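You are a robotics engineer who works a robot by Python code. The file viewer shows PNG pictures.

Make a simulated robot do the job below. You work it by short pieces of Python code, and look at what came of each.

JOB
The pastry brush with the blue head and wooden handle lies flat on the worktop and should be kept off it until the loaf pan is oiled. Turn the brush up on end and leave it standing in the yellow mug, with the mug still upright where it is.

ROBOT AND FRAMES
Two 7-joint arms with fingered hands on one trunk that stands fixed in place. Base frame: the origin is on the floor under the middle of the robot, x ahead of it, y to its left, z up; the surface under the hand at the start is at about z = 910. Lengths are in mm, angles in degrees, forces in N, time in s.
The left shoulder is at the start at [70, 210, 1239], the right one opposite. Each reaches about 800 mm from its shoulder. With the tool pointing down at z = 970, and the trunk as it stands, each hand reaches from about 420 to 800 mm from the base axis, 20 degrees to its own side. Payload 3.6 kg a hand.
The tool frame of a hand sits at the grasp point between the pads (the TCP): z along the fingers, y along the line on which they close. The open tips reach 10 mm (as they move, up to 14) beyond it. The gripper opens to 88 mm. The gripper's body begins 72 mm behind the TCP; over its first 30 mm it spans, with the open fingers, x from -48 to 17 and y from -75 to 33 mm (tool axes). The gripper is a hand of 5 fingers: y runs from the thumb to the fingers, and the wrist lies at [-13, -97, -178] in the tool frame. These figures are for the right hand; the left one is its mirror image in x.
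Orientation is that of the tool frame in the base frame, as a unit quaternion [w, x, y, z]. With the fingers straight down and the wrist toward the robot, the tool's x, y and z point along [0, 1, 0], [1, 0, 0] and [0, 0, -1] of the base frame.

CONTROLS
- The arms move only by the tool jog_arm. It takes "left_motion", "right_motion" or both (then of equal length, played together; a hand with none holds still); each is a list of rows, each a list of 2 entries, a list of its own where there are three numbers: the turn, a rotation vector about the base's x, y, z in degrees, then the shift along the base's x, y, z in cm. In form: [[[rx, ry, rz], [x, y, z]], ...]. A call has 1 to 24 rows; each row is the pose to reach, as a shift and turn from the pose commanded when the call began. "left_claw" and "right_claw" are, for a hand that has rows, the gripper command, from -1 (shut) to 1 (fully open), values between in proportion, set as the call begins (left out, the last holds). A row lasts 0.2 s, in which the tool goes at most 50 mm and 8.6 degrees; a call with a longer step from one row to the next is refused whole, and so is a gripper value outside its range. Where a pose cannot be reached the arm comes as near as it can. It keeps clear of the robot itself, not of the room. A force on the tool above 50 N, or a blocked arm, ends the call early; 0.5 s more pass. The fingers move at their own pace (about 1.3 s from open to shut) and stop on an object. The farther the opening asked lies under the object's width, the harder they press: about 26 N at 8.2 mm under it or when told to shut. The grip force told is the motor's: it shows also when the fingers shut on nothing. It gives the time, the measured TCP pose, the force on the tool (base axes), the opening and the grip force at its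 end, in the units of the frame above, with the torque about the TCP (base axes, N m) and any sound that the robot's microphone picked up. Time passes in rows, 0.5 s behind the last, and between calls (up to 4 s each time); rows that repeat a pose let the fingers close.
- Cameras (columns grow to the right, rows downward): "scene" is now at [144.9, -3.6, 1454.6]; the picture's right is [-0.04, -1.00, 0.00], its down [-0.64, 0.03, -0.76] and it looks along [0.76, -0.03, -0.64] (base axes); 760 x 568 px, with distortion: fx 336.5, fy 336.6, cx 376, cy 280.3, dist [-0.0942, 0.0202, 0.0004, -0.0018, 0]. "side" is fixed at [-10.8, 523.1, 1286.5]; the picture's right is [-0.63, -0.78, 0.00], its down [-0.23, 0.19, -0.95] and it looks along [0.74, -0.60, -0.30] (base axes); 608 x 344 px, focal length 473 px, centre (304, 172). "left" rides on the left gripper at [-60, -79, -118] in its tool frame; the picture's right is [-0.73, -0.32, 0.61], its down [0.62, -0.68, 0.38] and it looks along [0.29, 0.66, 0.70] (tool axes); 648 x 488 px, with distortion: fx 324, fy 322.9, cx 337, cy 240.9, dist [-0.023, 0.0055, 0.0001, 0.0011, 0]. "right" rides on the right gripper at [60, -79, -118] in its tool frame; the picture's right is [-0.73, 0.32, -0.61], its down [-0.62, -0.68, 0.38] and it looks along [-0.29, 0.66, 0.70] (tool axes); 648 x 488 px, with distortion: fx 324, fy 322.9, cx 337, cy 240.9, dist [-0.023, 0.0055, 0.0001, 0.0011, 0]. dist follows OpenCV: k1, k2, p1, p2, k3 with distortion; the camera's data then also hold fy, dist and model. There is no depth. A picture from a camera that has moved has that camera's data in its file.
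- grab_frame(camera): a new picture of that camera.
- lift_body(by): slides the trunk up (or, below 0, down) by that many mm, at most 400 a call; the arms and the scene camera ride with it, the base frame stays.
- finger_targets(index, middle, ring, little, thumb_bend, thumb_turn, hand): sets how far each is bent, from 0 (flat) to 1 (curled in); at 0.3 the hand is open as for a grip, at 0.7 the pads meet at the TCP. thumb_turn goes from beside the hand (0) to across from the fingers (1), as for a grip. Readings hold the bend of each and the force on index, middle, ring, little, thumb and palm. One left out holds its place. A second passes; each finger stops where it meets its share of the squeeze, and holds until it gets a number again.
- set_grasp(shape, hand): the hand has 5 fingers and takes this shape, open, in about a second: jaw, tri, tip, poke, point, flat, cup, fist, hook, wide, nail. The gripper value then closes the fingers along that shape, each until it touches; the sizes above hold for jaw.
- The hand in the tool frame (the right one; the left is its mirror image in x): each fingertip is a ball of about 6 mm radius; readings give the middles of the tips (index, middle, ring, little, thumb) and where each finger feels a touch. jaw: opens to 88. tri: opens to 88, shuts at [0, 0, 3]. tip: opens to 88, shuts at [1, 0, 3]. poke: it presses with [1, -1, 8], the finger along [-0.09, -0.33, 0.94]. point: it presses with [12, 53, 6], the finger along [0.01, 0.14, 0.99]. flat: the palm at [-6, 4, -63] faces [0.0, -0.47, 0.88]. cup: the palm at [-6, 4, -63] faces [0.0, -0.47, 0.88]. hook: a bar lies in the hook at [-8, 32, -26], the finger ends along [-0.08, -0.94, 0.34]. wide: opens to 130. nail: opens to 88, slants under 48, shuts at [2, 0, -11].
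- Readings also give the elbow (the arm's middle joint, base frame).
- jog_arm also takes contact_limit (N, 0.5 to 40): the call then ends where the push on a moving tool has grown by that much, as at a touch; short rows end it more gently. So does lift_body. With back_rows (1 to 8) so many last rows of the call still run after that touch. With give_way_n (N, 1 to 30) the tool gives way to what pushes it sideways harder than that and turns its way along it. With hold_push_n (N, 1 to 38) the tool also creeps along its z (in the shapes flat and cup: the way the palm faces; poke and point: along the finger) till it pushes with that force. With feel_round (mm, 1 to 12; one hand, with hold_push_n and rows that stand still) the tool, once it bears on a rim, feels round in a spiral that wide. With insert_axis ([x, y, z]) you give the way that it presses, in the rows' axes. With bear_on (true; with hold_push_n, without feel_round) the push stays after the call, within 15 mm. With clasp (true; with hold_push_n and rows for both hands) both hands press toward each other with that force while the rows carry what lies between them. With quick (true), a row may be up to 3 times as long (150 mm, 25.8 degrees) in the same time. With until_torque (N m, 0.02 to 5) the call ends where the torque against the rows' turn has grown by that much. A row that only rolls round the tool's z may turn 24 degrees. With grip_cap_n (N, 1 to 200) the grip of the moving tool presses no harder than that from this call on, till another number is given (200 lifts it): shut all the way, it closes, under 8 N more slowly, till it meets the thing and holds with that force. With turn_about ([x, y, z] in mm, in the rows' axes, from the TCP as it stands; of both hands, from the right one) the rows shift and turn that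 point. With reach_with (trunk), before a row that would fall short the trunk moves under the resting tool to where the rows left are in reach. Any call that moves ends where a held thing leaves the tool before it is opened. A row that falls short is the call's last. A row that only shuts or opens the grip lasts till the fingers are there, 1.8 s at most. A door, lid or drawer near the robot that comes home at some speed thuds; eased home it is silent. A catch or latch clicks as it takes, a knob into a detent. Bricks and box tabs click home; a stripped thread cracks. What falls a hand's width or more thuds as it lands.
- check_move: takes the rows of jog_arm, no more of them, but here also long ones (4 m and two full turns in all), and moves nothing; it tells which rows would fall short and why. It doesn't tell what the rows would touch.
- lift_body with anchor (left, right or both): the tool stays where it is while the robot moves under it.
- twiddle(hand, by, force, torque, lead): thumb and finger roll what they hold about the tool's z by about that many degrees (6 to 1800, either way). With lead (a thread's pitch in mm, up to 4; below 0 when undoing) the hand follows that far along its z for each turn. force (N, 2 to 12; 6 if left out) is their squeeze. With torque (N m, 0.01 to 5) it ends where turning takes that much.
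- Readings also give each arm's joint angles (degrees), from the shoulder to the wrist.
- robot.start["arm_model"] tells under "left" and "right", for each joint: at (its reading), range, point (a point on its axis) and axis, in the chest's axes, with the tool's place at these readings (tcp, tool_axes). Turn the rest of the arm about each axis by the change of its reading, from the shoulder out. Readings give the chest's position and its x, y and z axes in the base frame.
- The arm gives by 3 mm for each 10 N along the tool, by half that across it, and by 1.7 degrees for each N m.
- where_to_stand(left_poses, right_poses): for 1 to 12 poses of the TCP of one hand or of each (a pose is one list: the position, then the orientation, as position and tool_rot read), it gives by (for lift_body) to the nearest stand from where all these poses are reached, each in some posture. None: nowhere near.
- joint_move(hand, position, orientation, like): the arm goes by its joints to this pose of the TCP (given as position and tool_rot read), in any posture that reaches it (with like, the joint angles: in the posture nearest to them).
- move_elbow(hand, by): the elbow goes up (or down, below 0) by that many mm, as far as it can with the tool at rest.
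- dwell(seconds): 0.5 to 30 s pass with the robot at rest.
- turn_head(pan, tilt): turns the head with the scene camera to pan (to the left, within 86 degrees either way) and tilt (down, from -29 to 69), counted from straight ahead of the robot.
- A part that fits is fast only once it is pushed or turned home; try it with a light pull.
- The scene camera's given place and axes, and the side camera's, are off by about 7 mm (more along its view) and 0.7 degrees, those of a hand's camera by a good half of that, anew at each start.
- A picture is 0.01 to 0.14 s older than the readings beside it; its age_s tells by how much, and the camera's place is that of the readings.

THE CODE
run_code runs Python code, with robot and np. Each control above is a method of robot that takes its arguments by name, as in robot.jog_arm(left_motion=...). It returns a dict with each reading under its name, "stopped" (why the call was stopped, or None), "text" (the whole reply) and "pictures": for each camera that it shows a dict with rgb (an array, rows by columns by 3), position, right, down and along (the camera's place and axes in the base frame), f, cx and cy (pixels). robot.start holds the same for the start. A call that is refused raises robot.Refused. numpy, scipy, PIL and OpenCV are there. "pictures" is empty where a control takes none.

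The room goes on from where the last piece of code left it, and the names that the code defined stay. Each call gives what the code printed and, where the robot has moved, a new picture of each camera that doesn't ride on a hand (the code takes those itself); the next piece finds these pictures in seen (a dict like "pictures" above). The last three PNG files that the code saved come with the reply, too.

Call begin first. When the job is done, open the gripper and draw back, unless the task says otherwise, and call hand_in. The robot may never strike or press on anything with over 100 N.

Request:
begin()

```text
The code runs in /workdir/runs/start0.
time_s: 0.0
left_position: [504.4, 263.1, 1196.3]
left_tool_rot: [0.0, 0.707, 0.707, 0.0]
left_force: [0.5, 0.1, 0.2]
left_torque: [0.0, 0.0, -0.01]
left_gripper_width: 87.8
left_grip_force: 0.0
left_shape: jaw
left_bend: [0.3, 0.3, 0.3, 0.3, 0.3, 0.97]
left_finger forces: [0.1, 0.0, 0.0, 0.0, 0.0, 0.1]
left_fingertips: [[-4.9, 49.1, 2.4], [9.2, 49.7, 2.6], [23.0, 49.6, -0.1], [35.1, 47.8, -15.9], [0.1, -50.0, 1.1]]
left_joint angles: [-22.3, 127.3, 32.2, 115.9, 93.8, -53.5, 52.7]
left_elbow: [166.7, 444.2, 1413.5]
right_position: [542.1, -155.5, 1221.9]
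right_tool_rot: [0.0, 0.707, 0.708, -0.001]
right_force: [0.0, -0.2, -0.2]
right_torque: [-0.02, -0.01, 0.0]
right_gripper_width: 87.5
right_grip_force: 0.0
right_shape: jaw
right_bend: [0.3, 0.3, 0.3, 0.3, 0.3, 0.97]
right_finger forces: [0.0, 0.1, 0.0, 0.1, 0.0, 0.0]
right_fingertips: [[5.1, 49.6, 2.0], [-9.0, 49.9, 3.2], [-23.4, 50.0, -0.3], [-36.0, 47.7, -16.0], [-0.2, -50.1, 0.9]]
right_joint angles: [127.3, 43.7, -107.8, 105.7, 85.2, -73.0, 62.7]
right_elbow: [267.3, -402.1, 1377.6]
trunk travel left (down, up): [-775.0, 165.0]
chest position: [3.6, -0.8, 1238.6]
chest axes: [[1.0, -0.0002, -0.0026], [0.0002, 1.0, -0.0003], [0.0026, 0.0003, 1.0]]
head pan, tilt: [-2.5, 40.0]
at 0 s; pictures: scene, side
```

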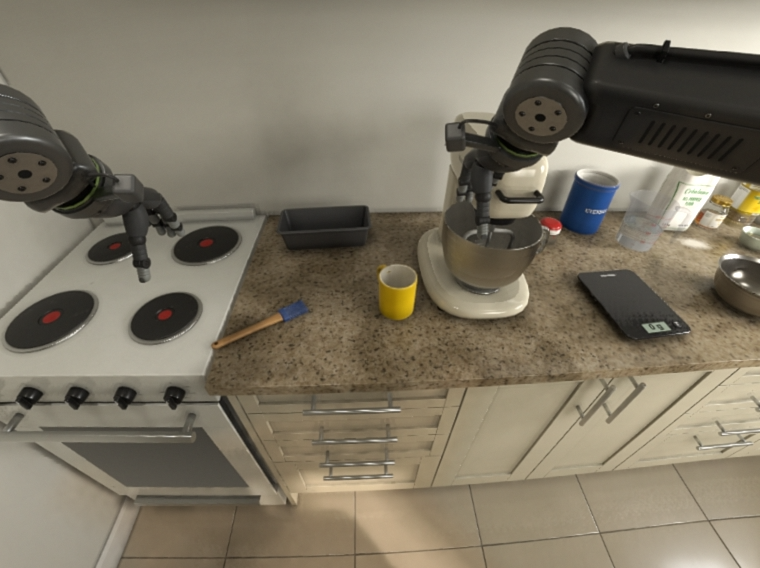

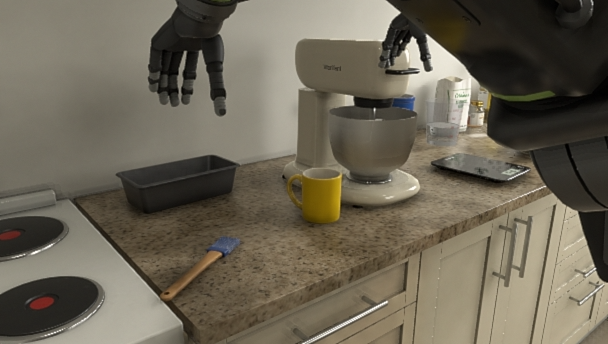

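```python
import numpy as np, cv2
from PIL import Image
print(robot.start.keys())
print(robot.start['arm_model'])
P=robot.start['pictures']
for k,v in P.items():
    print(k,{a:b for a,b in v.items() if a!='rgb'})
def save(name,img,crop=None,s=1):
    im=Image.fromarray(np.asarray(img).astype(np.uint8))
    if crop: im=im.crop(crop)
    if s!=1: im=im.resize((int(im.width*s),int(im.height*s)),Image.LANCZOS)
    im.save(name)
r=robot.grab_frame(camera='left')
L0=r['pictures']['left']
print({a:b for a,b in L0.items() if a!='rgb'})
save('l0.png',L0['rgb'],s=1.5)
save('sc.png',P['scene']['rgb'],(190,230,450,380),4)
save('sd.png',P['side']['rgb'],(140,150,380,320),4)
```

```text
dict_keys(['stopped', 'text', 'time_s', 'left_position', 'left_tool_rot', 'left_force', 'left_torque', 'left_gripper_width', 'left_grip_force', 'left_shape', 'left_bend', 'left_finger forces', 'left_fingertips', 'left_joint angles', 'left_elbow', 'right_position', 'right_tool_rot', 'right_force', 'right_torque', 'right_gripper_width', 'right_grip_force', 'right_shape', 'right_bend', 'right_finger forces', 'right_fingertips', 'right_joint angles', 'right_elbow', 'trunk travel left (down, up)', 'chest position', 'chest axes', 'head pan, tilt', 'pictures', 'arm_model'])
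{'left': {'at': [-22.28, 127.3, 32.25, 115.91, 93.82, -53.49, 52.66], 'range': [[-66.0, 170.0], [-23.0, 147.0], [-147.0, 147.0], [2.0, 144.0], [-164.0, 164.0], [-81.0, 81.0], [-172.0, 172.0]], 'point': [[66.8, 142.0, 0.4], [66.8, 209.9, 0.4], [87.9, 283.1, 52.1], [164.4, 444.4, 174.8], [252.1, 401.7, 173.8], [400.4, 275.3, 138.5], [433.7, 275.3, 94.7]], 'axis': [[0.0, -1.0, -0.0003], [0.9263, 0.0001, -0.3768], [-0.2284, -0.7953, -0.5616], [0.2407, 0.5128, -0.8241], [-0.7487, 0.6384, 0.1785], [-0.6323, -0.6069, -0.4815], [-0.6054, -0.0008, 0.7959]], 'slides': [False, False, False, False, False, False, False], 'tcp': [498.1, 262.8, -38.9], 'tool_axes': [[-0.0009, 1.0, 0.0003], [1.0, 0.0009, 0.0045], [0.0045, 0.0003, -1.0]]}, 'right': {'at': [127.27, 43.71, -107.79, 105.72, 85.2, -72.99, 62.73], 'range': [[-66.0, 170.0], [-23.0, 147.0], [-147.0, 147.0], [2.0, 144.0], [-164.0, 164.0], [-81.0, 81.0], [-172.0, 172.0]], 'point': [[66.8, -142.8, 0.3], [66.8, -210.7, 0.3], [119.7, -274.3, 40.7], [263.6, -402.7, 139.5], [334.3, -337.4, 156.1], [438.5, -169.1, 162.5], [471.7, -169.1, 118.7]], 'axis': [[0.0, -1.0, -0.0003], [0.6077, 0.0003, -0.7942], [0.5741, -0.6911, 0.439], [-0.4109, 0.2206, 0.8846], [0.5261, 0.8498, 0.0325], [0.7075, -0.4586, 0.5377], [0.6051, 0.0001, -0.7962]], 'slides': [False, False, False, False, False, False, False], 'tcp': [536.1, -156.5, -14.9], 'tool_axes': [[0.0003, 1.0, 0.0004], [1.0, -0.0003, 0.0041], [0.0041, 0.0004, -1.0]]}}
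scene {'position': array([ 144.9,   -3.6, 1454.6]), 'right': array([-4.42e-02, -9.99e-01,  4.00e-04]), 'down': array([-0.6441,  0.0282, -0.7644]), 'along': array([ 0.7637, -0.0341, -0.6447]), 'f': 336.5, 'cx': 376.0, 'cy': 280.3, 'fy': 336.6, 'dist': array([-0.0942,  0.0202,  0.0004, -0.0018,  0.    ]), 'model': 'radial', 'age_s': 0.051}
right {'position': array([ 463. ,  -95.7, 1339.8]), 'right': array([ 0.3226, -0.7265,  0.6067]), 'down': array([-0.6821, -0.6228, -0.3831]), 'along': array([ 0.6562, -0.2902, -0.6965]), 'f': 324.0, 'cx': 337.0, 'cy': 240.9, 'fy': 322.9, 'dist': array([-0.023 ,  0.0055,  0.0001,  0.0011,  0.    ]), 'model': 'radial', 'age_s': 0.04}
left {'position': array([ 425.3,  204. , 1315.5]), 'right': array([-0.3234, -0.7263, -0.6065]), 'down': array([-0.6811,  0.6236, -0.3837]), 'along': array([ 0.6569,  0.289 , -0.6964]), 'f': 324.0, 'cx': 337.0, 'cy': 240.9, 'fy': 322.9, 'dist': array([-0.023 ,  0.0055,  0.0001,  0.0011,  0.    ]), 'model': 'radial', 'age_s': 0.018}
side {'position': array([ -10.8,  523.1, 1286.5]), 'right': array([-0.6307, -0.776 ,  0.    ]), 'down': array([-0.2332,  0.1896, -0.9538]), 'along': array([ 0.7401, -0.6016, -0.3006]), 'f': 472.6, 'cx': 304.0, 'cy': 172.0, 'age_s': 0.049}
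{'position': array([ 425.3,  204. , 1315.5]), 'right': array([-0.3234, -0.7263, -0.6065]), 'down': array([-0.6811,  0.6236, -0.3837]), 'along': array([ 0.6569,  0.289 , -0.6964]), 'f': 324.0, 'cx': 337.0, 'cy': 240.9, 'fy': 322.9, 'dist': array([-0.023 ,  0.0055,  0.0001,  0.0011,  0.    ]), 'model': 'radial', 'age_s': 0.018}
at 0 s; pictures: l0.png, sc.png, sd.png
```

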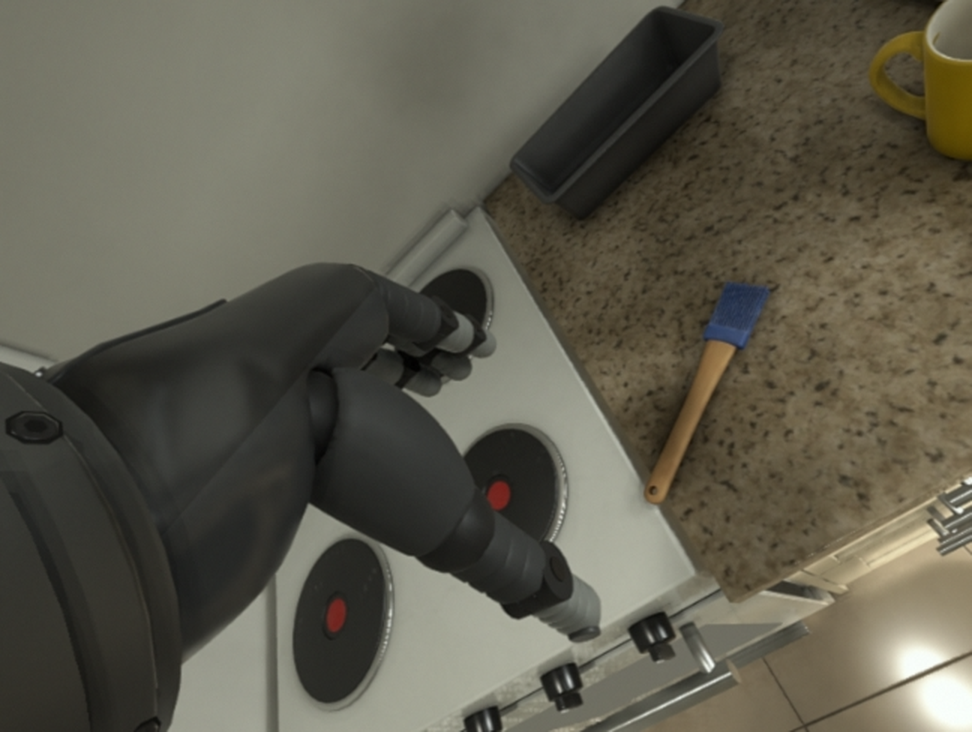

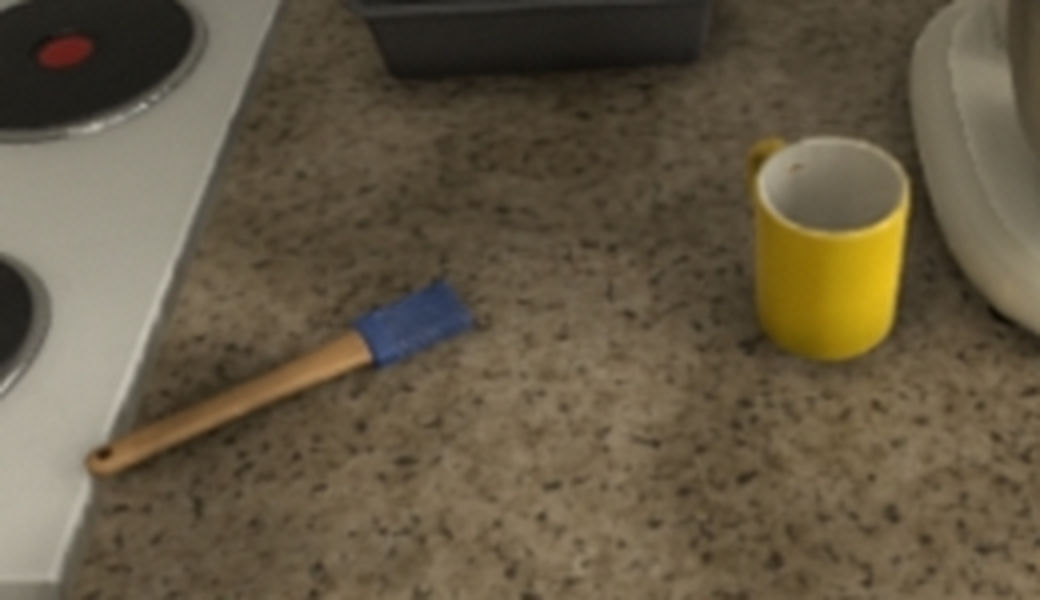

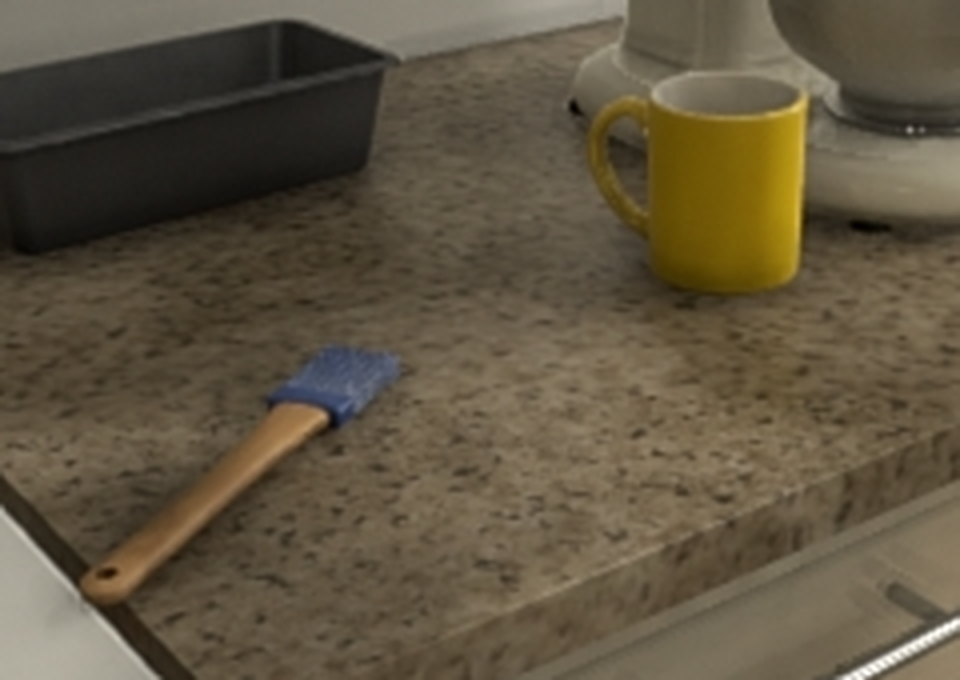

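```python
from scipy.spatial.transform import Rotation as Rot
def ray(c,u,v):
    K=np.array([[c['f'],0,c['cx']],[0,c.get('fy',c['f']),c['cy']],[0,0,1.]])
    d=np.array(c.get('dist',np.zeros(5)),float)
    p=cv2.undistortPointsIter(np.array([[[u,v]]],float),K,d,None,None,(3,50,1e-9))[0,0]
    w=np.array(c['right'])*p[0]+np.array(c['down'])*p[1]+np.array(c['along'])
    return np.array(c['position'],float),w/np.linalg.norm(w)
def onz(c,u,v,z):
    o,d=ray(c,u,v); return o+d*(z-o[2])/d[2]
def proj(c,X):
    X=np.atleast_2d(X)-np.array(c['position'])
    q=np.stack([X@c['right'],X@c['down'],X@c['along']],1)
    K=np.array([[c['f'],0,c['cx']],[0,c.get('fy',c['f']),c['cy']],[0,0,1.]])
    d=np.array(c.get('dist',np.zeros(5)),float)
    return cv2.projectPoints(q.astype(float),np.zeros(3),np.zeros(3),K,d)[0][:,0]
def tri(obs):
    A=np.zeros((3,3));b=np.zeros(3);rs=[]
    for c,u,v in obs:
        o,d=ray(c,u,v);M=np.eye(3)-np.outer(d,d);A+=M;b+=M@o;rs.append((o,M))
    X=np.linalg.solve(A,b)
    return X,[round(float(np.linalg.norm(M@(X-o))),1) for o,M in rs]
np.set_printoptions(precision=1,suppress=True)
S=P['scene'];D=P['side']
sc=lambda x,y:(S,190+(x+.5)/4-.5,230+(y+.5)/4-.5)
sd=lambda x,y:(D,140+(x+.5)/4-.5,150+(y+.5)/4-.5)
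l0=lambda x,y:(L0,(x+.5)/1.5-.5,(y+.5)/1.5-.5)
for n,o in dict(hole=[sc(103,453),sd(107,573),l0(654,490)],neck=[sc(364,340),sd(303,405),l0(725,341)],tip=[sc(459,300),sd(367,352),l0(748,286)],
   rim=[sc(832,186),sd(729,94)]).items():
    print(n,tri(o),[onz(*a,920) for a in o])
print(onz(*sc(756,186),1005),onz(*sc(909,186),1005),onz(*sc(832,138),1005),onz(*sc(832,235),1005))
print(onz(*sc(826,360),910),onz(*sd(726,293),910))
print(onz(*sc(443,281),918),onz(*sc(474,320),918),onz(*l0(726,282),918),onz(*l0(770,288),918))
```

```text
hole (array([580.8, 300.2, 920.5]), [9.6, 5.7, 4.6]) [array([593.4, 306.6, 920. ]), array([570.8, 302.9, 920. ]), array([576.8, 297.6, 920. ])]
neck (array([654.7, 179.1, 920.1]), [10.9, 6.2, 5.8]) [array([669.8, 184. , 920. ]), array([642.4, 184.8, 920. ]), array([648.9, 176.5, 920. ])]
tip (array([684.4, 131.6, 919.6]), [10.8, 6.4, 4.7]) [array([699.5, 134.8, 920. ]), array([670.2, 137.2, 920. ]), array([678.6, 131.5, 920. ])]
rim (array([ 678.5,  -76.1, 1003.2]), [8.8, 8.8]) [array([792. , -86.7, 920. ]), array([ 855.2, -239.9,  920. ])]
[ 690.9  -33.5 1005. ] [ 687.4 -114.1 1005. ] [ 730.5  -77.4 1005. ] [ 650.4  -69.8 1005. ]
[653.6 -70.9 910. ] [635.4 -45.8 910. ]
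[717.8 146.5 918. ] [685.1 125.  918. ] [697.4 140.9 918. ] [664.9 120.7 918. ]
at 0 s; pictures: none, as the robot has not moved
```

```python
def q2R(q): return Rot.from_quat([q[1],q[2],q[3],q[0]])
def R2q(R):
    q=R.as_quat(); return [float(q[3]),float(q[0]),float(q[1]),float(q[2])]
st=dict(robot.start)
def upd(r):
    for k,v in r.items():
        if k not in('pictures',): st[k]=v
    return r
def pose(h='left'): return np.array(st[h+'_position'],float),q2R(st[h+'_tool_rot'])
def rows_to(p,R,h='left',step=30,rstep=6,hold=0,nmin=1):
    p0,R0=pose(h)
    dp=np.array(p,float)-p0; rv=(R*R0.inv()).as_rotvec(degrees=True) if R is not None else np.zeros(3)
    n=max(nmin,int(np.ceil(np.linalg.norm(dp)/step)),int(np.ceil(np.linalg.norm(rv)/rstep)))
    rows=[[(rv*(i/n)).tolist(),(dp*(i/n)/10).tolist()] for i in range(1,n+1)]
    return rows+[rows[-1]]*hold
def rep(r,h='left'):
    print('stopped',r.get('stopped'),'| t',r.get('time_s'),'| pos',r.get(h+'_position'),'rot',r.get(h+'_tool_rot'),'F',r.get(h+'_force'),'T',r.get(h+'_torque'),'w',r.get(h+'_gripper_width'),'gf',r.get(h+'_grip_force'),'ff',r.get(h+'_finger forces'),'j',r.get(h+'_joint angles'))
def go(p,R=None,h='left',step=30,rstep=6,hold=0,**kw):
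    rows=rows_to(p,R,h,step,rstep,hold)
    r=upd(robot.jog_arm(**{h+'_motion':rows},**kw)); rep(r,h); return r
def shot(cam='left',name=None,s=1.5,crop=None):
    c=robot.grab_frame(camera=cam)['pictures'][cam]
    if name: save(name,c['rgb'],crop,s)
    return c
def Rdown(yaw):
    return Rot.from_euler('z',yaw,degrees=True)*Rot.from_matrix(np.array([[0,1,0],[1,0,0],[0,0,-1.]]).T)
print(robot.check_move(left_motion=rows_to([620,230,1060],Rdown(31)))['text'])
r=go([620,230,1060],Rdown(31))
L1=shot('left','l1.png')
```

```text
every row is in reach
left fingertips at the last pose, as now bent (base frame): [[663.0, 251.0, 1060.0], [657.0, 264.0, 1059.0], [649.0, 276.0, 1062.0], [641.0, 286.0, 1078.0], [576.0, 204.0, 1061.0]]
stopped None | t 2.8 | pos [618.4, 228.2, 1059.1] rot [0.001, 0.495, 0.869, 0.0] F [-0.2, 0.3, -0.4] T [0.0, 0.01, 0.0] w 87.8 gf 0.1 ff [0.0, 0.0, 0.1, 0.0, 0.0, 0.1] j [-61.9, 146.3, 48.2, 92.5, 72.9, -62.3, 94.5]
at 3 s; pictures: scene, side, l1.png
```

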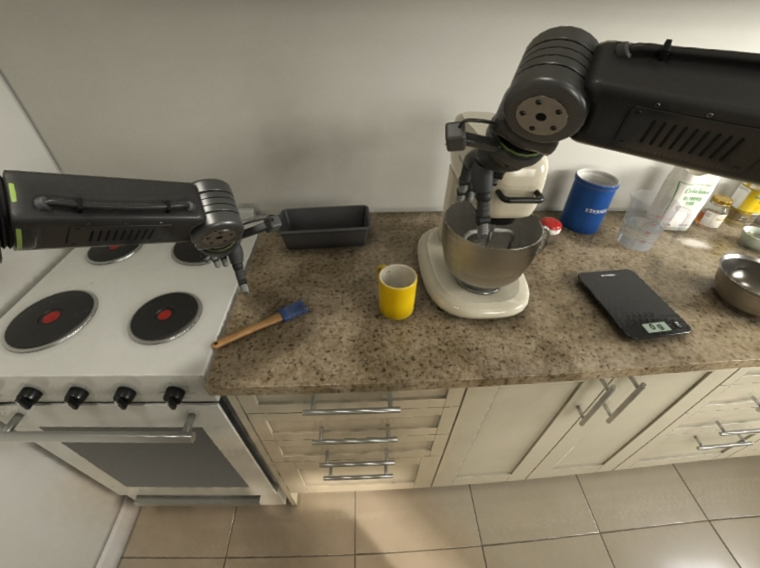

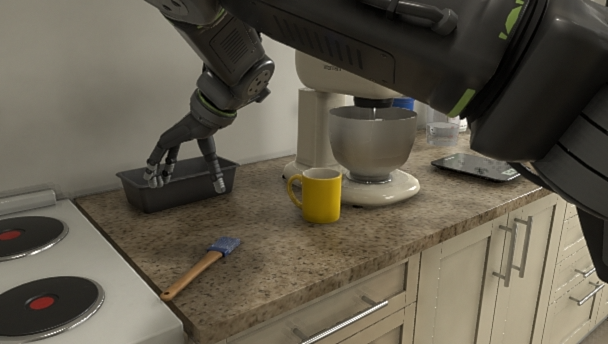

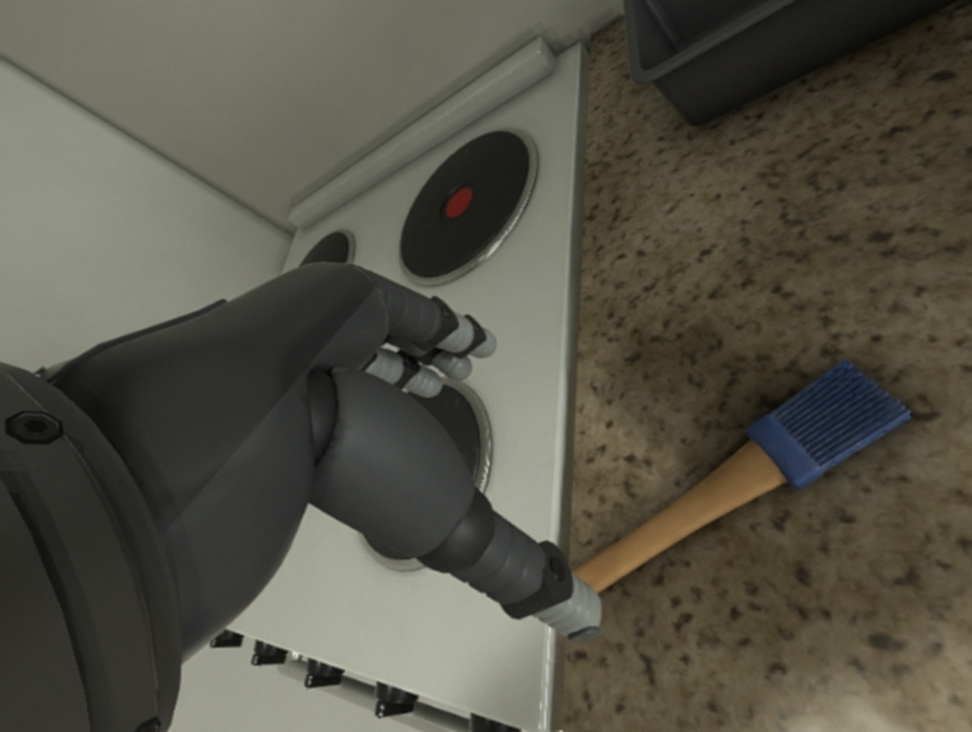

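```python
from scipy.optimize import least_squares
AM=robot.start['arm_model']['left']
def fk(q,chest=None,full=False):
    if chest is None: chest=np.array(st['chest position'],float)
    CA=np.array(st['chest axes'],float).T
    R=np.eye(3);t=np.zeros(3);pts=[]
    for i in range(7):
        a=np.array(AM['axis'][i]);a=a/np.linalg.norm(a);p=np.array(AM['point'][i])
        pts.append(R@p+t)
        Ri=Rot.from_rotvec(a*np.radians(q[i]-AM['at'][i])).as_matrix()
        t=R@(p-Ri@p)+t;R=R@Ri
    p=CA@(R@np.array(AM['tcp'])+t)+chest
    Rt=Rot.from_matrix(CA@R@np.array(AM['tool_axes']).T)
    if full: return p,Rt,[CA@x+chest for x in pts]
    return p,Rt
print(fk(st['left_joint angles'])[0],R2q(fk(st['left_joint angles'])[1]),st['chest position'])
lo=np.array(AM['range'])[:,0];hi=np.array(AM['range'])[:,1]
def ik(p,R,q0,chest=None,w=0.3):
    mid=(lo+hi)/2;hf=(hi-lo)/2
    def f(q):
        a,b=fk(q,chest)
        return np.r_[a-p,(b*R.inv()).as_rotvec(degrees=True)*3,w*((q-mid)/hf)**3]
    s=least_squares(f,np.clip(q0,lo+1,hi-1),bounds=(lo,hi),max_nfev=80)
    return s.x,np.linalg.norm(s.fun[:6])
def Rup(yaw,pitch=0):
    # tool z horizontal toward yaw, -x up, pitched down by pitch
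    B=Rot.from_matrix(np.array([[0,0,-1],[0,1,0],[1,0,0.]]).T)
    return Rot.from_euler('z',yaw,degrees=True)*Rot.from_euler('y',pitch,degrees=True)*B
rng=np.random.default_rng(0)
for nm,p,R in [('pick',[640,195,916],Rdown(31)),('pick tilt',[640,195,916],Rdown(31)*Rot.from_euler('y',25,degrees=True)),('up-60',[678,-75,1060],Rup(-60)),('up-30',[678,-75,1060],Rup(-30)),('up-10p25',[678,-75,1060],Rup(-10,25))]:
    print(nm,R.as_matrix()[:,2].round(2).tolist())
    for dz in (0,-100,100):
      for q0 in ([-40,130,40,100,80,-60,80],[60,30,-60,80,0,0,0]):
        ch=np.array(st['chest position'])+[0,0,dz]
        q,e=ik(np.array(p,float),R,np.array(q0,float),ch)
        print('  ',dz,q,round(e,1),fk(q,ch,True)[2][3])
```

```text
[ 615.9  228.8 1061.7] [0.0015674155399559772, 0.49391847822345947, 0.8695066557415246, 0.0005056670217559968] [3.6, 0.2, 1239.1]
pick [0.0, 0.0, -1.0]
   0 [-66.  147.   32.7  97.1  55.1 -37.5 116.9] 75.2 [ 323.3  363.9 1324.9]
   0 [ 76.6  31.  -95.7  76.9  42.9 -71.4  90. ] 0.0 [ 340.   343.4 1172.2]
   -100 [-66.  147.   47.   92.6  67.1 -53.9 100.8] 29.8 [ 324.2  359.2 1230.3]
   -100 [  99.6   31.4 -113.3   83.4   61.7  -70.3   92.4] 0.0 [ 344.1  347.3 1173.9]
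   100 [-66.  147.   23.2  99.9  42.2 -28.3 131.5] 141.0 [ 322.1  367.5 1421.8]
   100 [ 58.3  24.2 -80.7  62.3  27.2 -64.8  84.8] 0.0 [ 320.8  309.7 1189.9]
pick tilt [-0.22, 0.36, -0.91]
   0 [-66.  147.   37.   97.9  60.8 -49.8  98.8] 113.0 [ 323.7  362.4 1326.4]
   0 [  89.5    9.4 -126.8   55.9   67.9  -75.4   80.9] 0.0 [ 376.6  237.3 1219. ]
   -100 [-66.  147.   50.1  94.2  66.6 -66.   87.5] 75.3 [ 324.2  358.4 1231.6]
   -100 [ 106.4    9.2 -135.8   64.8   82.5  -75.8   78.7] 0.0 [ 369.9  239.2 1205.6]
   100 [-66.  147.   26.8 100.4  52.5 -37.6 110. ] 168.9 [ 322.6  366.1 1422.9]
   100 [ 61.8   3.4 -82.8  31.1  24.6 -74.8  67.2] 0.0 [ 343.4  199.3 1196.9]
up-60 [0.5, -0.87, 0.0]
   0 [-66.  147.   45.9 106.4 164.   30.3  39.4] 149.2 [ 324.1  359.6 1329.8]
   0 [ 32.6  -3.9 -30.   75.7 -15.3 -17.7 117.3] 0.0 [255.9 174.7 995.8]
   -100 [-66.  147.   62.4 100.5  28.5 -25.9 172. ] 117.2 [ 323.8  355.5 1237.1]
   -100 [ 42.7   0.9 -35.8  85.3  -7.3 -33.8 120.1] 0.0 [296.  198.  929.8]
   100 [-66.  147.   47.3 103.5  29.4 -20.2 172. ] 211.9 [ 324.2  359.1 1430.4]
   100 [ 34.8  -0.8 -42.2  56.8  89.4  13.   23.3] 0.0 [ 263.1  186.2 1100.1]
up-30 [0.87, -0.5, 0.0]
   0 [-66.  147.   57.6 106.1  32.5 -39.9 172. ] 191.8 [ 324.1  356.5 1334.9]
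   0 [ 37.7 -10.4 -45.   67.9 118.1  54.5 -14.3] 0.0 [ 268.7  134.5 1015.9]
   -100 [-66.  147.   65.8 105.9  30.  -46.1 172. ] 154.1 [ 323.6  354.8 1238.7]
   -100 [ 42.3 -13.1 -39.4  78.1 -52.  -59.  147.2] 0.0 [285.2 122.6 936.5]
   100 [-66.  147.   50.  106.2  35.  -33.9 172. ] 238.6 [ 324.2  358.4 1431.6]
   100 [ 39.2 -11.6 -53.9  46.4 108.2  53.7  11.7] 0.0 [ 270.7  125.5 1121. ]
up-10p25 [0.89, -0.16, -0.42]
   0 [-66.  147.   59.5 107.9  43.5 -49.9 172. ] 198.7 [ 324.   356.1 1335.8]
   0 [ 49.2 -23.  -40.5  53.8 -49.7 -81.  146.6] 6.4 [ 293.1   72.9 1076.4]
   -100 [-66.  147.   68.1 107.9  41.  -57.3 172. ] 171.0 [ 323.4  354.4 1239.8]
   -100 [ 52.4 -23.  -34.9  65.4 -49.2 -81.  133.1] 24.3 [303.5  75.  989.8]
   100 [-66.  147.   51.4 107.6  46.  -42.3 172. ] 239.0 [ 324.2  358.  1432.2]
   100 [ 57.1 -23.  -69.7  29.4 -25.3 -77.7 172. ] 0.3 [ 304.    65.2 1200.2]
at 3 s; pictures: none, as the robot has not moved
```

```python
r=go([520,260,1200],Rdown(10))
qa=np.array(st['left_joint angles'])
for tgt,yaw in (([540,260,1180],10),([560,260,1130],20)):
    qb,e=ik(np.array(tgt,float),Rdown(yaw),np.array([110,40,-110,100,80,-70,70.]))
    print(qb,e)
    for s in np.linspace(0,1,7):
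        p,R,pts=fk(qa+(qb-qa)*s,None,True);print('  ',p,pts[3],pts[5])
```

```text
stopped None | t 5.0 | pos [520.0, 262.6, 1201.0] rot [-0.003, 0.64, 0.769, -0.001] F [-0.2, 0.5, 0.9] T [-0.03, -0.02, 0.0] w 87.8 gf 0.1 ff [0.1, 0.0, 0.0, 0.1, 0.0, 0.0] j [-37.1, 124.4, 51.4, 112.7, 85.1, -68.8, 64.1]
[ 129.4   56.3 -117.5  109.    79.2  -70.6   63.2] 0.000559833611773255
   [ 515.6  262.7 1202.6] [ 199.2  451.  1380.5] [ 418.2  256.9 1380.6]
   [ 485.7  393.4 1216.8] [ 116.5  488.5 1362.9] [ 382.4  369.3 1389.7]
   [ 460.6  445.1 1181.2] [  77.5  511.7 1304.2] [ 356.3  438.8 1355.1]
   [ 474.3  413.6 1137.5] [  95.9  517.6 1246.3] [ 371.3  442.2 1310. ]
   [ 506.4  334.6 1124.8] [ 153.   507.  1228.7] [ 411.5  387.7 1296.1]
   [ 528.5  266.3 1141.5] [ 209.3  483.4 1267.7] [ 439.8  310.4 1318.6]
   [ 540.  260. 1180.] [ 225.3  451.7 1349.7] [ 442.4  255.6 1357.8]
[ 123.9   51.6 -121.1  106.9   72.1  -70.    77.6] 0.0005522662802584359
   [ 515.6  262.7 1202.6] [ 199.2  451.  1380.5] [ 418.2  256.9 1380.6]
   [ 487.7  399.5 1206.7] [ 117.9  490.4 1358.1] [ 385.7  374.6 1380.3]
   [ 464.2  451.4 1158.4] [  82.1  513.3 1295.5] [ 363.6  443.7 1334.4]
   [ 480.8  413.6 1102.8] [ 104.9  516.8 1235. ] [ 383.8  439.9 1279.1]
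   [ 515.6  327.4 1081.2] [ 167.4  501.9 1216.7] [ 427.9  375.2 1257.8]
   [ 540.9  257.7 1091.6] [ 229.4  473.1 1257.1] [ 458.1  291.4 1273.7]
   [ 560.  260. 1130.] [ 251.3  435.9 1343. ] [ 464.6  238.7 1307.8]
at 5 s; pictures: scene, side
```

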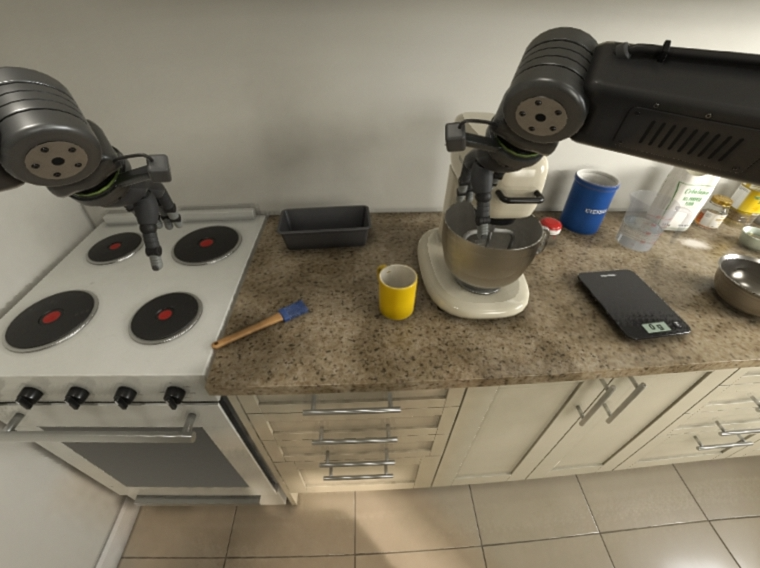

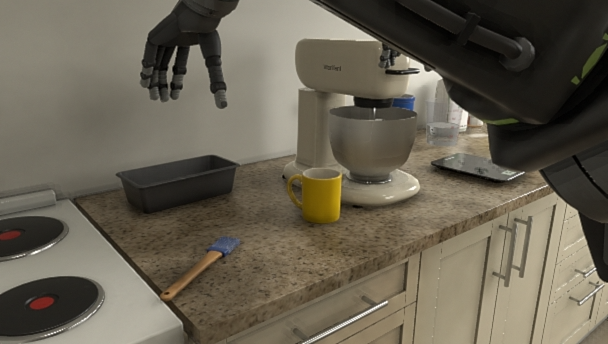

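```python
r=upd(robot.joint_move(hand='left',position=[540,260,1180],orientation=R2q(Rdown(10)),like=[129.4,56.3,-117.5,109,79.2,-70.6,63.2]));rep(r)
print(r['left_elbow'])
rows=rows_to([590,140,1110],Rdown(-15))
print(robot.check_move(left_motion=rows)['text'])
```

```text
stopped None | t 9.6 | pos [541.1, 259.5, 1180.6] rot [0.001, 0.645, 0.764, -0.001] F [0.2, -0.4, 0.6] T [0.01, -0.01, -0.01] w 87.8 gf 0.1 ff [0.0, 0.1, 0.1, 0.0, 0.0, 0.0] j [134.0, 55.8, -123.0, 110.1, 80.8, -68.0, 63.8]
[219.3, 449.5, 1364.3]
every row is in reach
left fingertips at the last pose, as now bent (base frame): [[635.0, 123.0, 1107.0], [640.0, 137.0, 1106.0], [643.0, 150.0, 1109.0], [644.0, 163.0, 1126.0], [541.0, 153.0, 1108.0]]
at 10 s; pictures: scene, side
```

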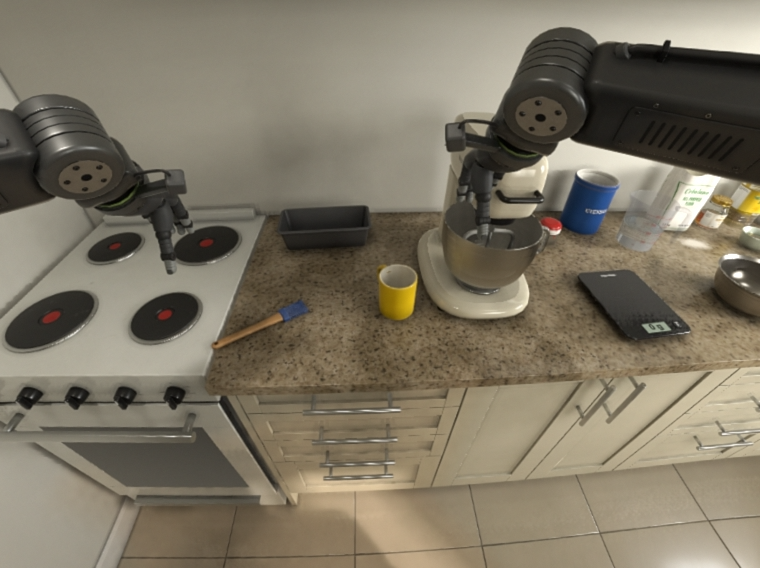

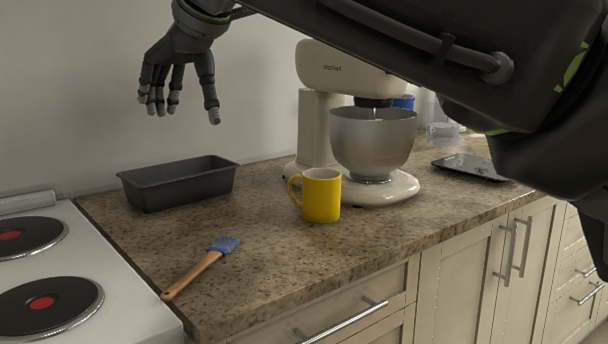

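```python
r=go([590,140,1110],Rdown(-25))
L2=shot('left','l2.png')
R0=shot('right','r0.png')
r=go([620,70,1100],Rdown(-10))
L3=shot('left','l3.png')
```

```text
stopped None | t 11.5 | pos [589.5, 139.6, 1109.8] rot [0.001, 0.842, 0.54, 0.001] F [-0.4, 0.0, 0.1] T [-0.02, -0.03, 0.03] w 87.8 gf 0.1 ff [0.0, 0.0, 0.1, 0.0, 0.1, 0.1] j [116.2, 41.6, -117.3, 98.4, 86.5, -46.2, 36.1]
stopped None | t 12.9 | pos [619.3, 70.2, 1100.3] rot [-0.002, 0.766, 0.643, -0.001] F [-0.4, -0.1, 0.7] T [-0.03, -0.01, -0.01] w 87.8 gf 0.0 ff [0.0, 0.1, 0.0, 0.0, 0.0, 0.0] j [114.3, 25.1, -118.0, 89.0, 80.0, -51.7, 60.8]
at 13 s; pictures: scene, side, l2.png, r0.png, l3.png
```

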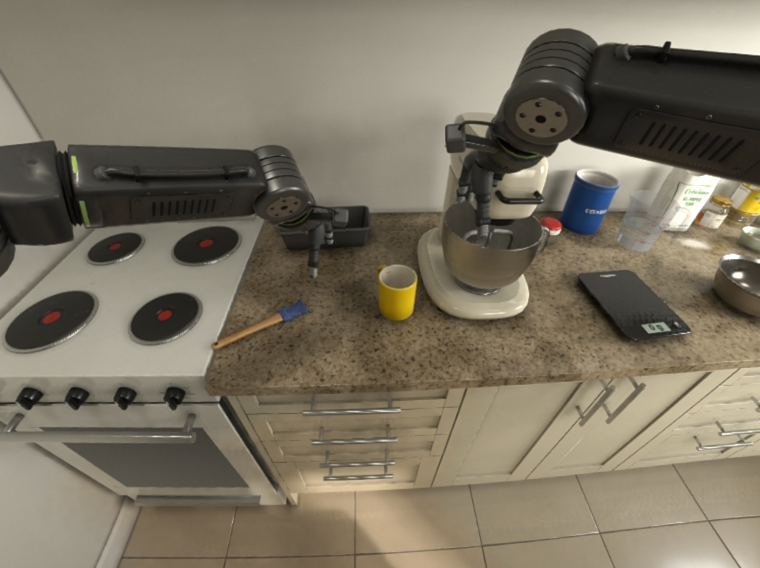

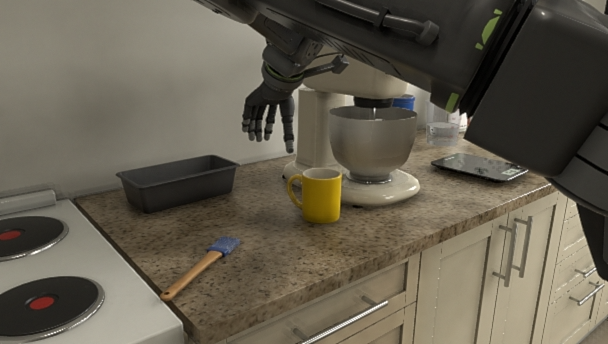

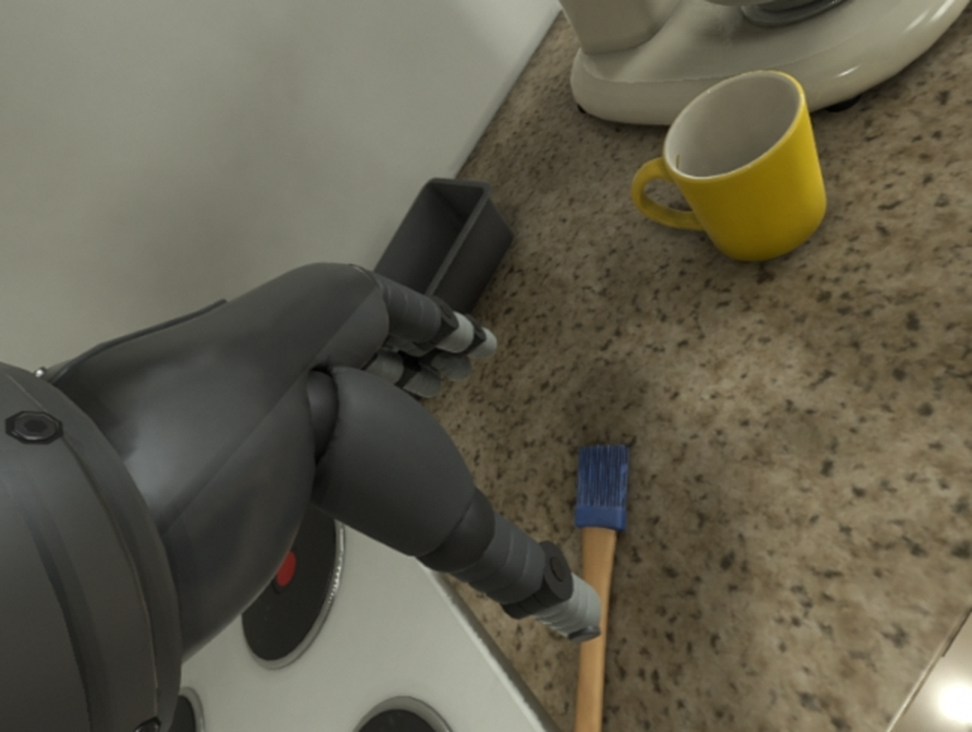

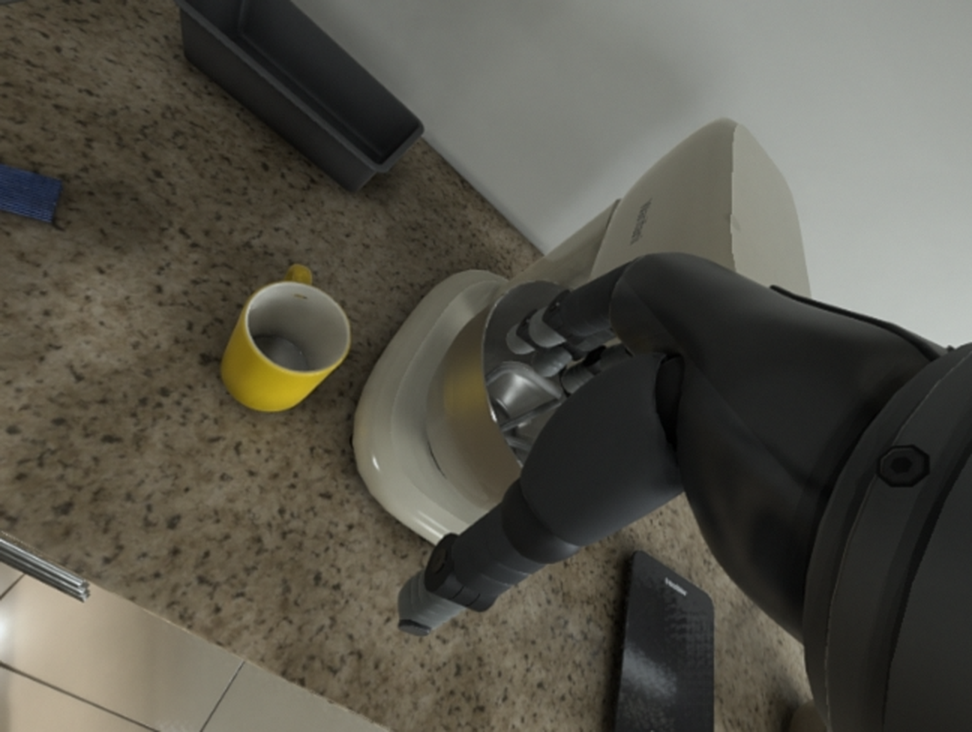

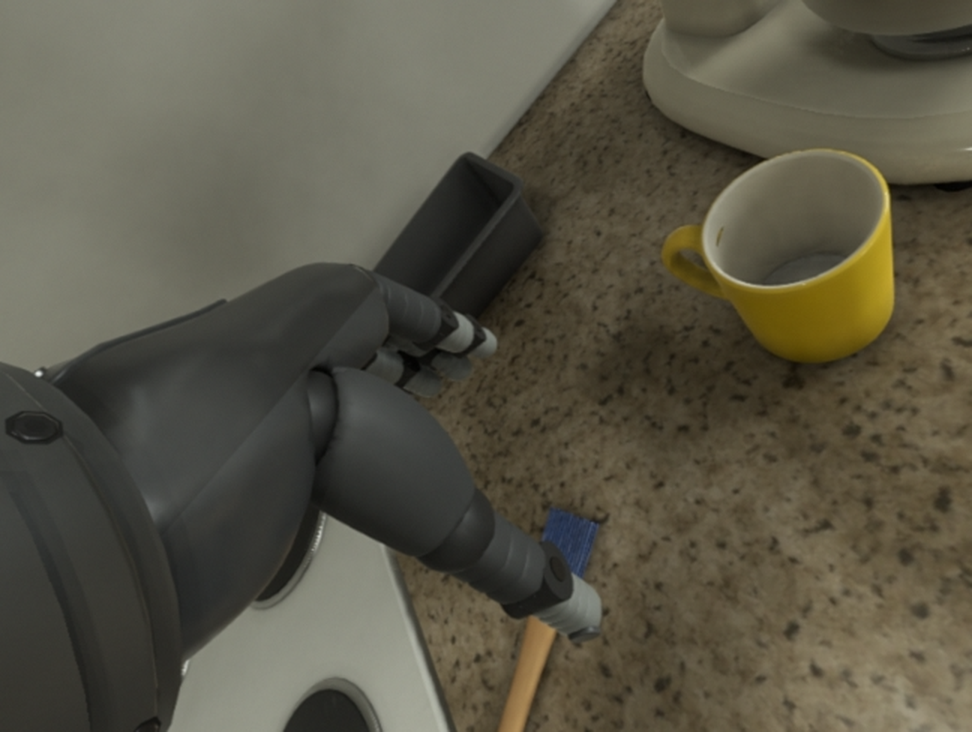

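```python
def ortho(c,z,x0=520,x1=800,y0=-160,y1=330,s=2):
    xs=x1-np.arange(int((x1-x0)*s))/s; ys=y1-np.arange(int((y1-y0)*s))/s
    Y,X=np.meshgrid(ys,xs)
    Pn=np.stack([X.ravel(),Y.ravel(),np.full(X.size,z)],1)
    Q=Pn-np.array(c['position']);zc=Q@c['along'];a=Q@c['right']/zc;b=Q@c['down']/zc
    d=np.array(c.get('dist',np.zeros(5)));r2=a*a+b*b;k=1+d[0]*r2+d[1]*r2*r2
    u=(a*k+2*d[2]*a*b+d[3]*(r2+2*a*a))*c['f']+c['cx'];v=(b*k+d[2]*(r2+2*b*b)+2*d[3]*a*b)*c.get('fy',c['f'])+c['cy']
    u[zc<10]=-1
    return cv2.remap(np.asarray(c['rgb']),u.reshape(X.shape).astype('f'),v.reshape(X.shape).astype('f'),cv2.INTER_CUBIC)
cams=dict(L0=L0,L1=L1,L2=L2,L3=L3,R0=R0,S=S,D=D)
O={k:ortho(c,910) for k,c in cams.items()}
save('o.png',np.vstack([np.hstack([O['L0'],O['L1']]),np.hstack([O['L2'],O['L3']])]),s=0.75)
# patch matches between ortho views
def g(im):
    a=cv2.cvtColor(im,cv2.COLOR_RGB2GRAY).astype('f');return cv2.GaussianBlur(a,(0,0),2)-cv2.GaussianBlur(a,(0,0),10)
G={k:g(v) for k,v in O.items()}
import itertools
M=[]
for a,b in itertools.combinations(cams,2):
    n=0;sh=[]
    for i in range(80,480,40):
        for j in range(80,900,40):
            pa=O[a][i-30:i+31,j-30:j+31].astype(float)
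            rr=pa[...,0]/(pa[...,2]+1)
            if pa.min()<3 or not(1.25<np.percentile(rr,5) and np.percentile(rr,97)<2.1): continue
            res=cv2.matchTemplate(G[b][i-80:i+81,j-80:j+81],G[a][i-30:i+31,j-30:j+31],cv2.TM_CCOEFF_NORMED)
            _,mx,_,(dj,di)=cv2.minMaxLoc(res)
            if mx>0.7:
                Xa=np.array([800-i/2,330-j/2,910]);Xb=np.array([800-(i+di-50)/2,330-(j+dj-50)/2,910])
                M.append((a,b,proj(cams[a],Xa)[0],proj(cams[b],Xb)[0]));sh.append(Xb-Xa)
    if sh: print(a,b,len(sh),np.median(sh,0))
```

```text
L0 L1 75 [-2.5  4.   0. ]
L0 L2 97 [ 0.5 -2.   0. ]
L0 L3 90 [1. 0. 0.]
L0 R0 82 [-2.   0.2  0. ]
L0 S 116 [20.8  4.5  0. ]
L0 D 116 [-8.5  6.2  0. ]
L1 L2 34 [ 3.  -6.5  0. ]
L1 L3 27 [ 3. -5.  0.]
L1 R0 37 [-0.5 -4.5  0. ]
L1 S 53 [23.5  3.   0. ]
L1 D 54 [-5.   1.5  0. ]
L2 L3 96 [0.5 2.  0. ]
L2 R0 88 [-2.5  2.   0. ]
L2 S 114 [18.2  5.   0. ]
L2 D 115 [-10.   9.   0.]
L3 R0 87 [-2.5  0.   0. ]
L3 S 101 [18.5  3.5  0. ]
L3 D 100 [-10.2   7.    0. ]
R0 S 72 [23.   2.5  0. ]
R0 D 69 [-8.   7.5  0. ]
S D 59 [-25.    1.5   0. ]
at 13 s; pictures: o.png
```

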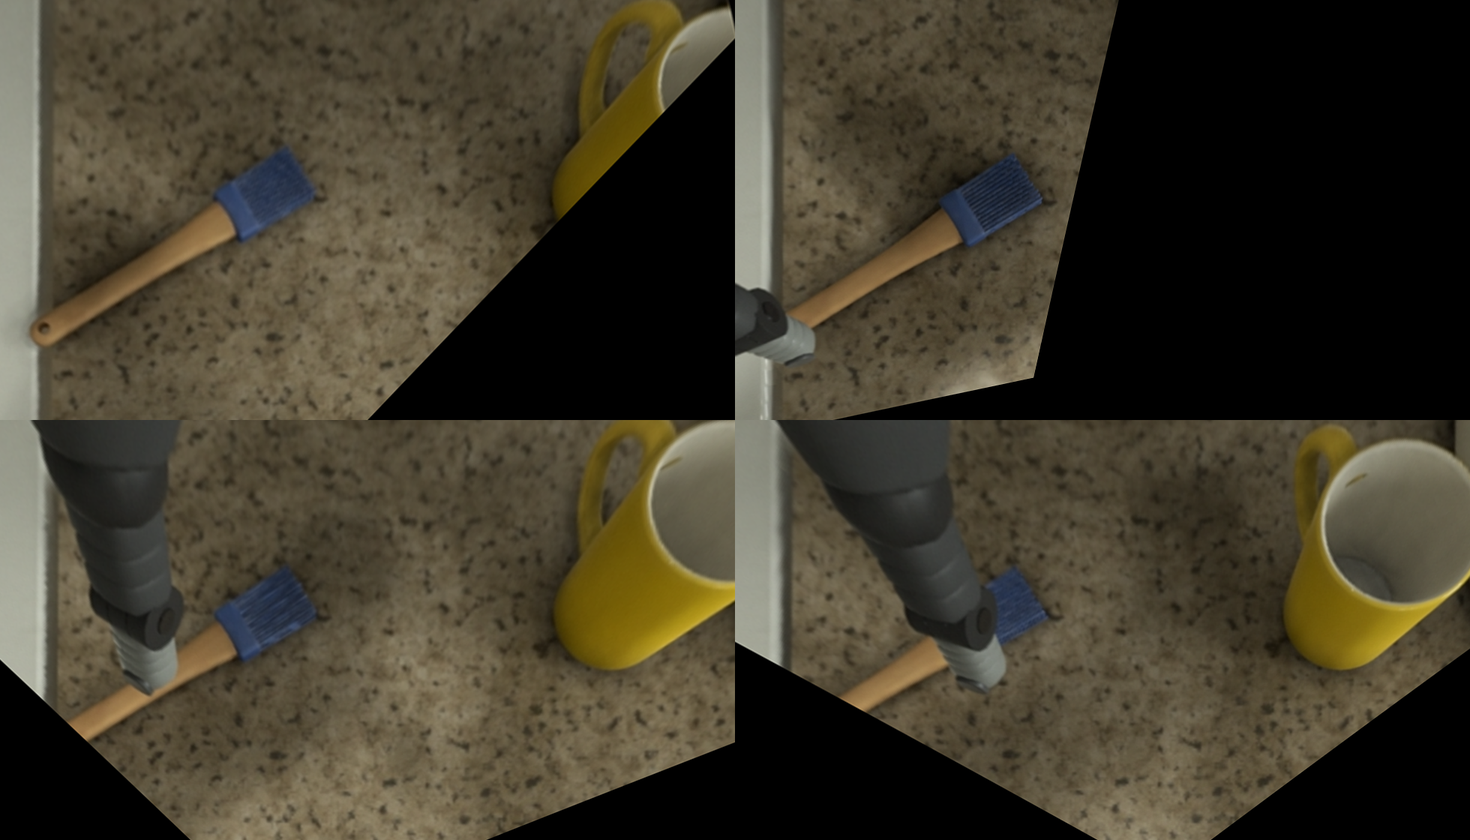

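```python
grp=dict(L0=0,L1=0,L2=0,L3=0,R0=1,S=2,D=3)
def corr(c,p):
    B=np.array([c['right'],c['down'],c['along']],float).T
    c2=dict(c);c2['position']=np.array(c['position'])+B@p[:3]
    B2=B@Rot.from_rotvec(np.radians(p[3:6])).as_matrix()
    c2['right'],c2['down'],c2['along']=B2.T
    return c2
def nrm(c,uv):
    K=np.array([[c['f'],0,c['cx']],[0,c.get('fy',c['f']),c['cy']],[0,0,1.]])
    p=cv2.undistortPointsIter(np.array(uv,float).reshape(-1,1,2),K,np.array(c.get('dist',np.zeros(5)),float),None,None,(3,50,1e-9))[:,0]
    return np.c_[p,np.ones(len(p))]
def onzN(c,n,z):
    d=n@np.array([c['right'],c['down'],c['along']]);o=np.array(c['position'])
    return o+d*((z-o[2])/d[:,2])[:,None]
pairs={}
for a,b,ua,ub in M: pairs.setdefault((a,b),[]).append(np.r_[ua,ub])
pairs={k:(nrm(cams[k[0]],np.array(v)[:,:2]),nrm(cams[k[1]],np.array(v)[:,2:])) for k,v in pairs.items()}
def resid(x):
    cc={k:corr(c,x[grp[k]*6:grp[k]*6+6]) for k,c in cams.items()}
    out=[]
    for (a,b),(na,nb) in pairs.items():
        out.append((onzN(cc[a],na,x[24])-onzN(cc[b],nb,x[24]))[:,:2].ravel()/2.0)
    sg=np.r_[[2.5,2.5,3,.3,.3,.3]*2,[5,5,8,.5,.5,.5]*2]
    return np.concatenate(out+[x[:24]/sg,[(x[24]-910)/3]])
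s=least_squares(resid,np.r_[np.zeros(24),910],loss='soft_l1')
CAL=s.x
print(np.round(CAL[:24].reshape(4,6),2).tolist(),CAL[24],np.std(s.fun)*2)
cc={k:corr(c,CAL[grp[k]*6:grp[k]*6+6]) for k,c in cams.items()}
h=lambda k,x,y:(cc[k],(x+.5)/1.5-.5,(y+.5)/1.5-.5)
sc=lambda x,y:(cc['S'],190+(x+.5)/4-.5,230+(y+.5)/4-.5)
sd=lambda x,y:(cc['D'],140+(x+.5)/4-.5,150+(y+.5)/4-.5)
for n,o in dict(hole=[sc(103,453),sd(107,573),h('L0',654,490)],neck=[sc(364,340),sd(303,405),h('L0',725,341),h('L1',768,458),h('L2',600,526)],
    c1=[h('L0',726,282),h('L1',847,361),h('L2',580,447),h('L3',551,508),h('R0',62,181)],c2=[h('L0',770,288),h('L1',911,413),h('L2',628,446),h('L3',599,523),h('R0',53,222)]).items():
    print(n,tri(o))
rimpts=[h('L2',*p) for p in [(663,152),(700,180),(760,160),(797,122),(806,98),(770,70),(720,82),(680,113)]]+[h('L3',*p) for p in [(701,240),(720,275),(770,289),(830,272),(875,235),(890,195),(865,160),(820,149),(760,163),(715,203)]]+[h('R0',*p) for p in [(245,315),(290,281),(335,302),(351,335),(335,365),(300,373),(262,353)]]+[sd(650,94),sd(808,96),sd(729,71),sd(729,118),sc(756,186),sc(909,186),sc(832,138),sc(832,235)]
def f(x): return [np.linalg.norm(onz(*o,x[2])[:2]-x[:2])-x[3] for o in rimpts]
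s=least_squares(f,[678,-75,1005,40]);print(s.x,s.fun);MUG=s.x
save('o.png',np.vstack([np.hstack([ortho(cc[k],918,560,720,100,330,3) for k in ks]) for ks in (('L0','L1'),('L2','D'))]))
```

```text
[[2.92, -0.05, -6.88, -0.39, -0.25, -0.08], [-13.17, 4.41, -13.36, 0.54, 2.01, -0.29], [1.19, 6.61, -0.53, -0.73, 0.09, -0.11], [5.54, -0.66, 3.38, 0.31, -0.17, -0.45]] 912.1416151184128 3.8211635257374224
hole (array([570.5, 296.6, 922.2]), [0.5, 0.3, 0.3])
neck (array([644.3, 176.9, 921.8]), [0.7, 1.0, 1.7, 1.5, 1.3])
c1 (array([691. , 139.7, 919.7]), [1.0, 1.0, 0.5, 0.7, 0.9])
c2 (array([662.5, 119.5, 912.7]), [1.5, 1.1, 0.4, 0.9, 1.3])
[ 663.3  -72.9 1007.5   38.7] [ 0.2 -0.3 -0.   0.3  1.5  0.1  0.4  0.4  0.2 -0.5 -0.8 -1.4 -0.7  0.5
 -0.2 -0.2  0.6 -0.6  1.6  1.3 -0.5 -0.7 -2.  -1.  -0.6 -0.5  1.4 -0.1
  1.  -0.3  1.1 -0.4 -0.2]
at 13 s; pictures: o.png
```

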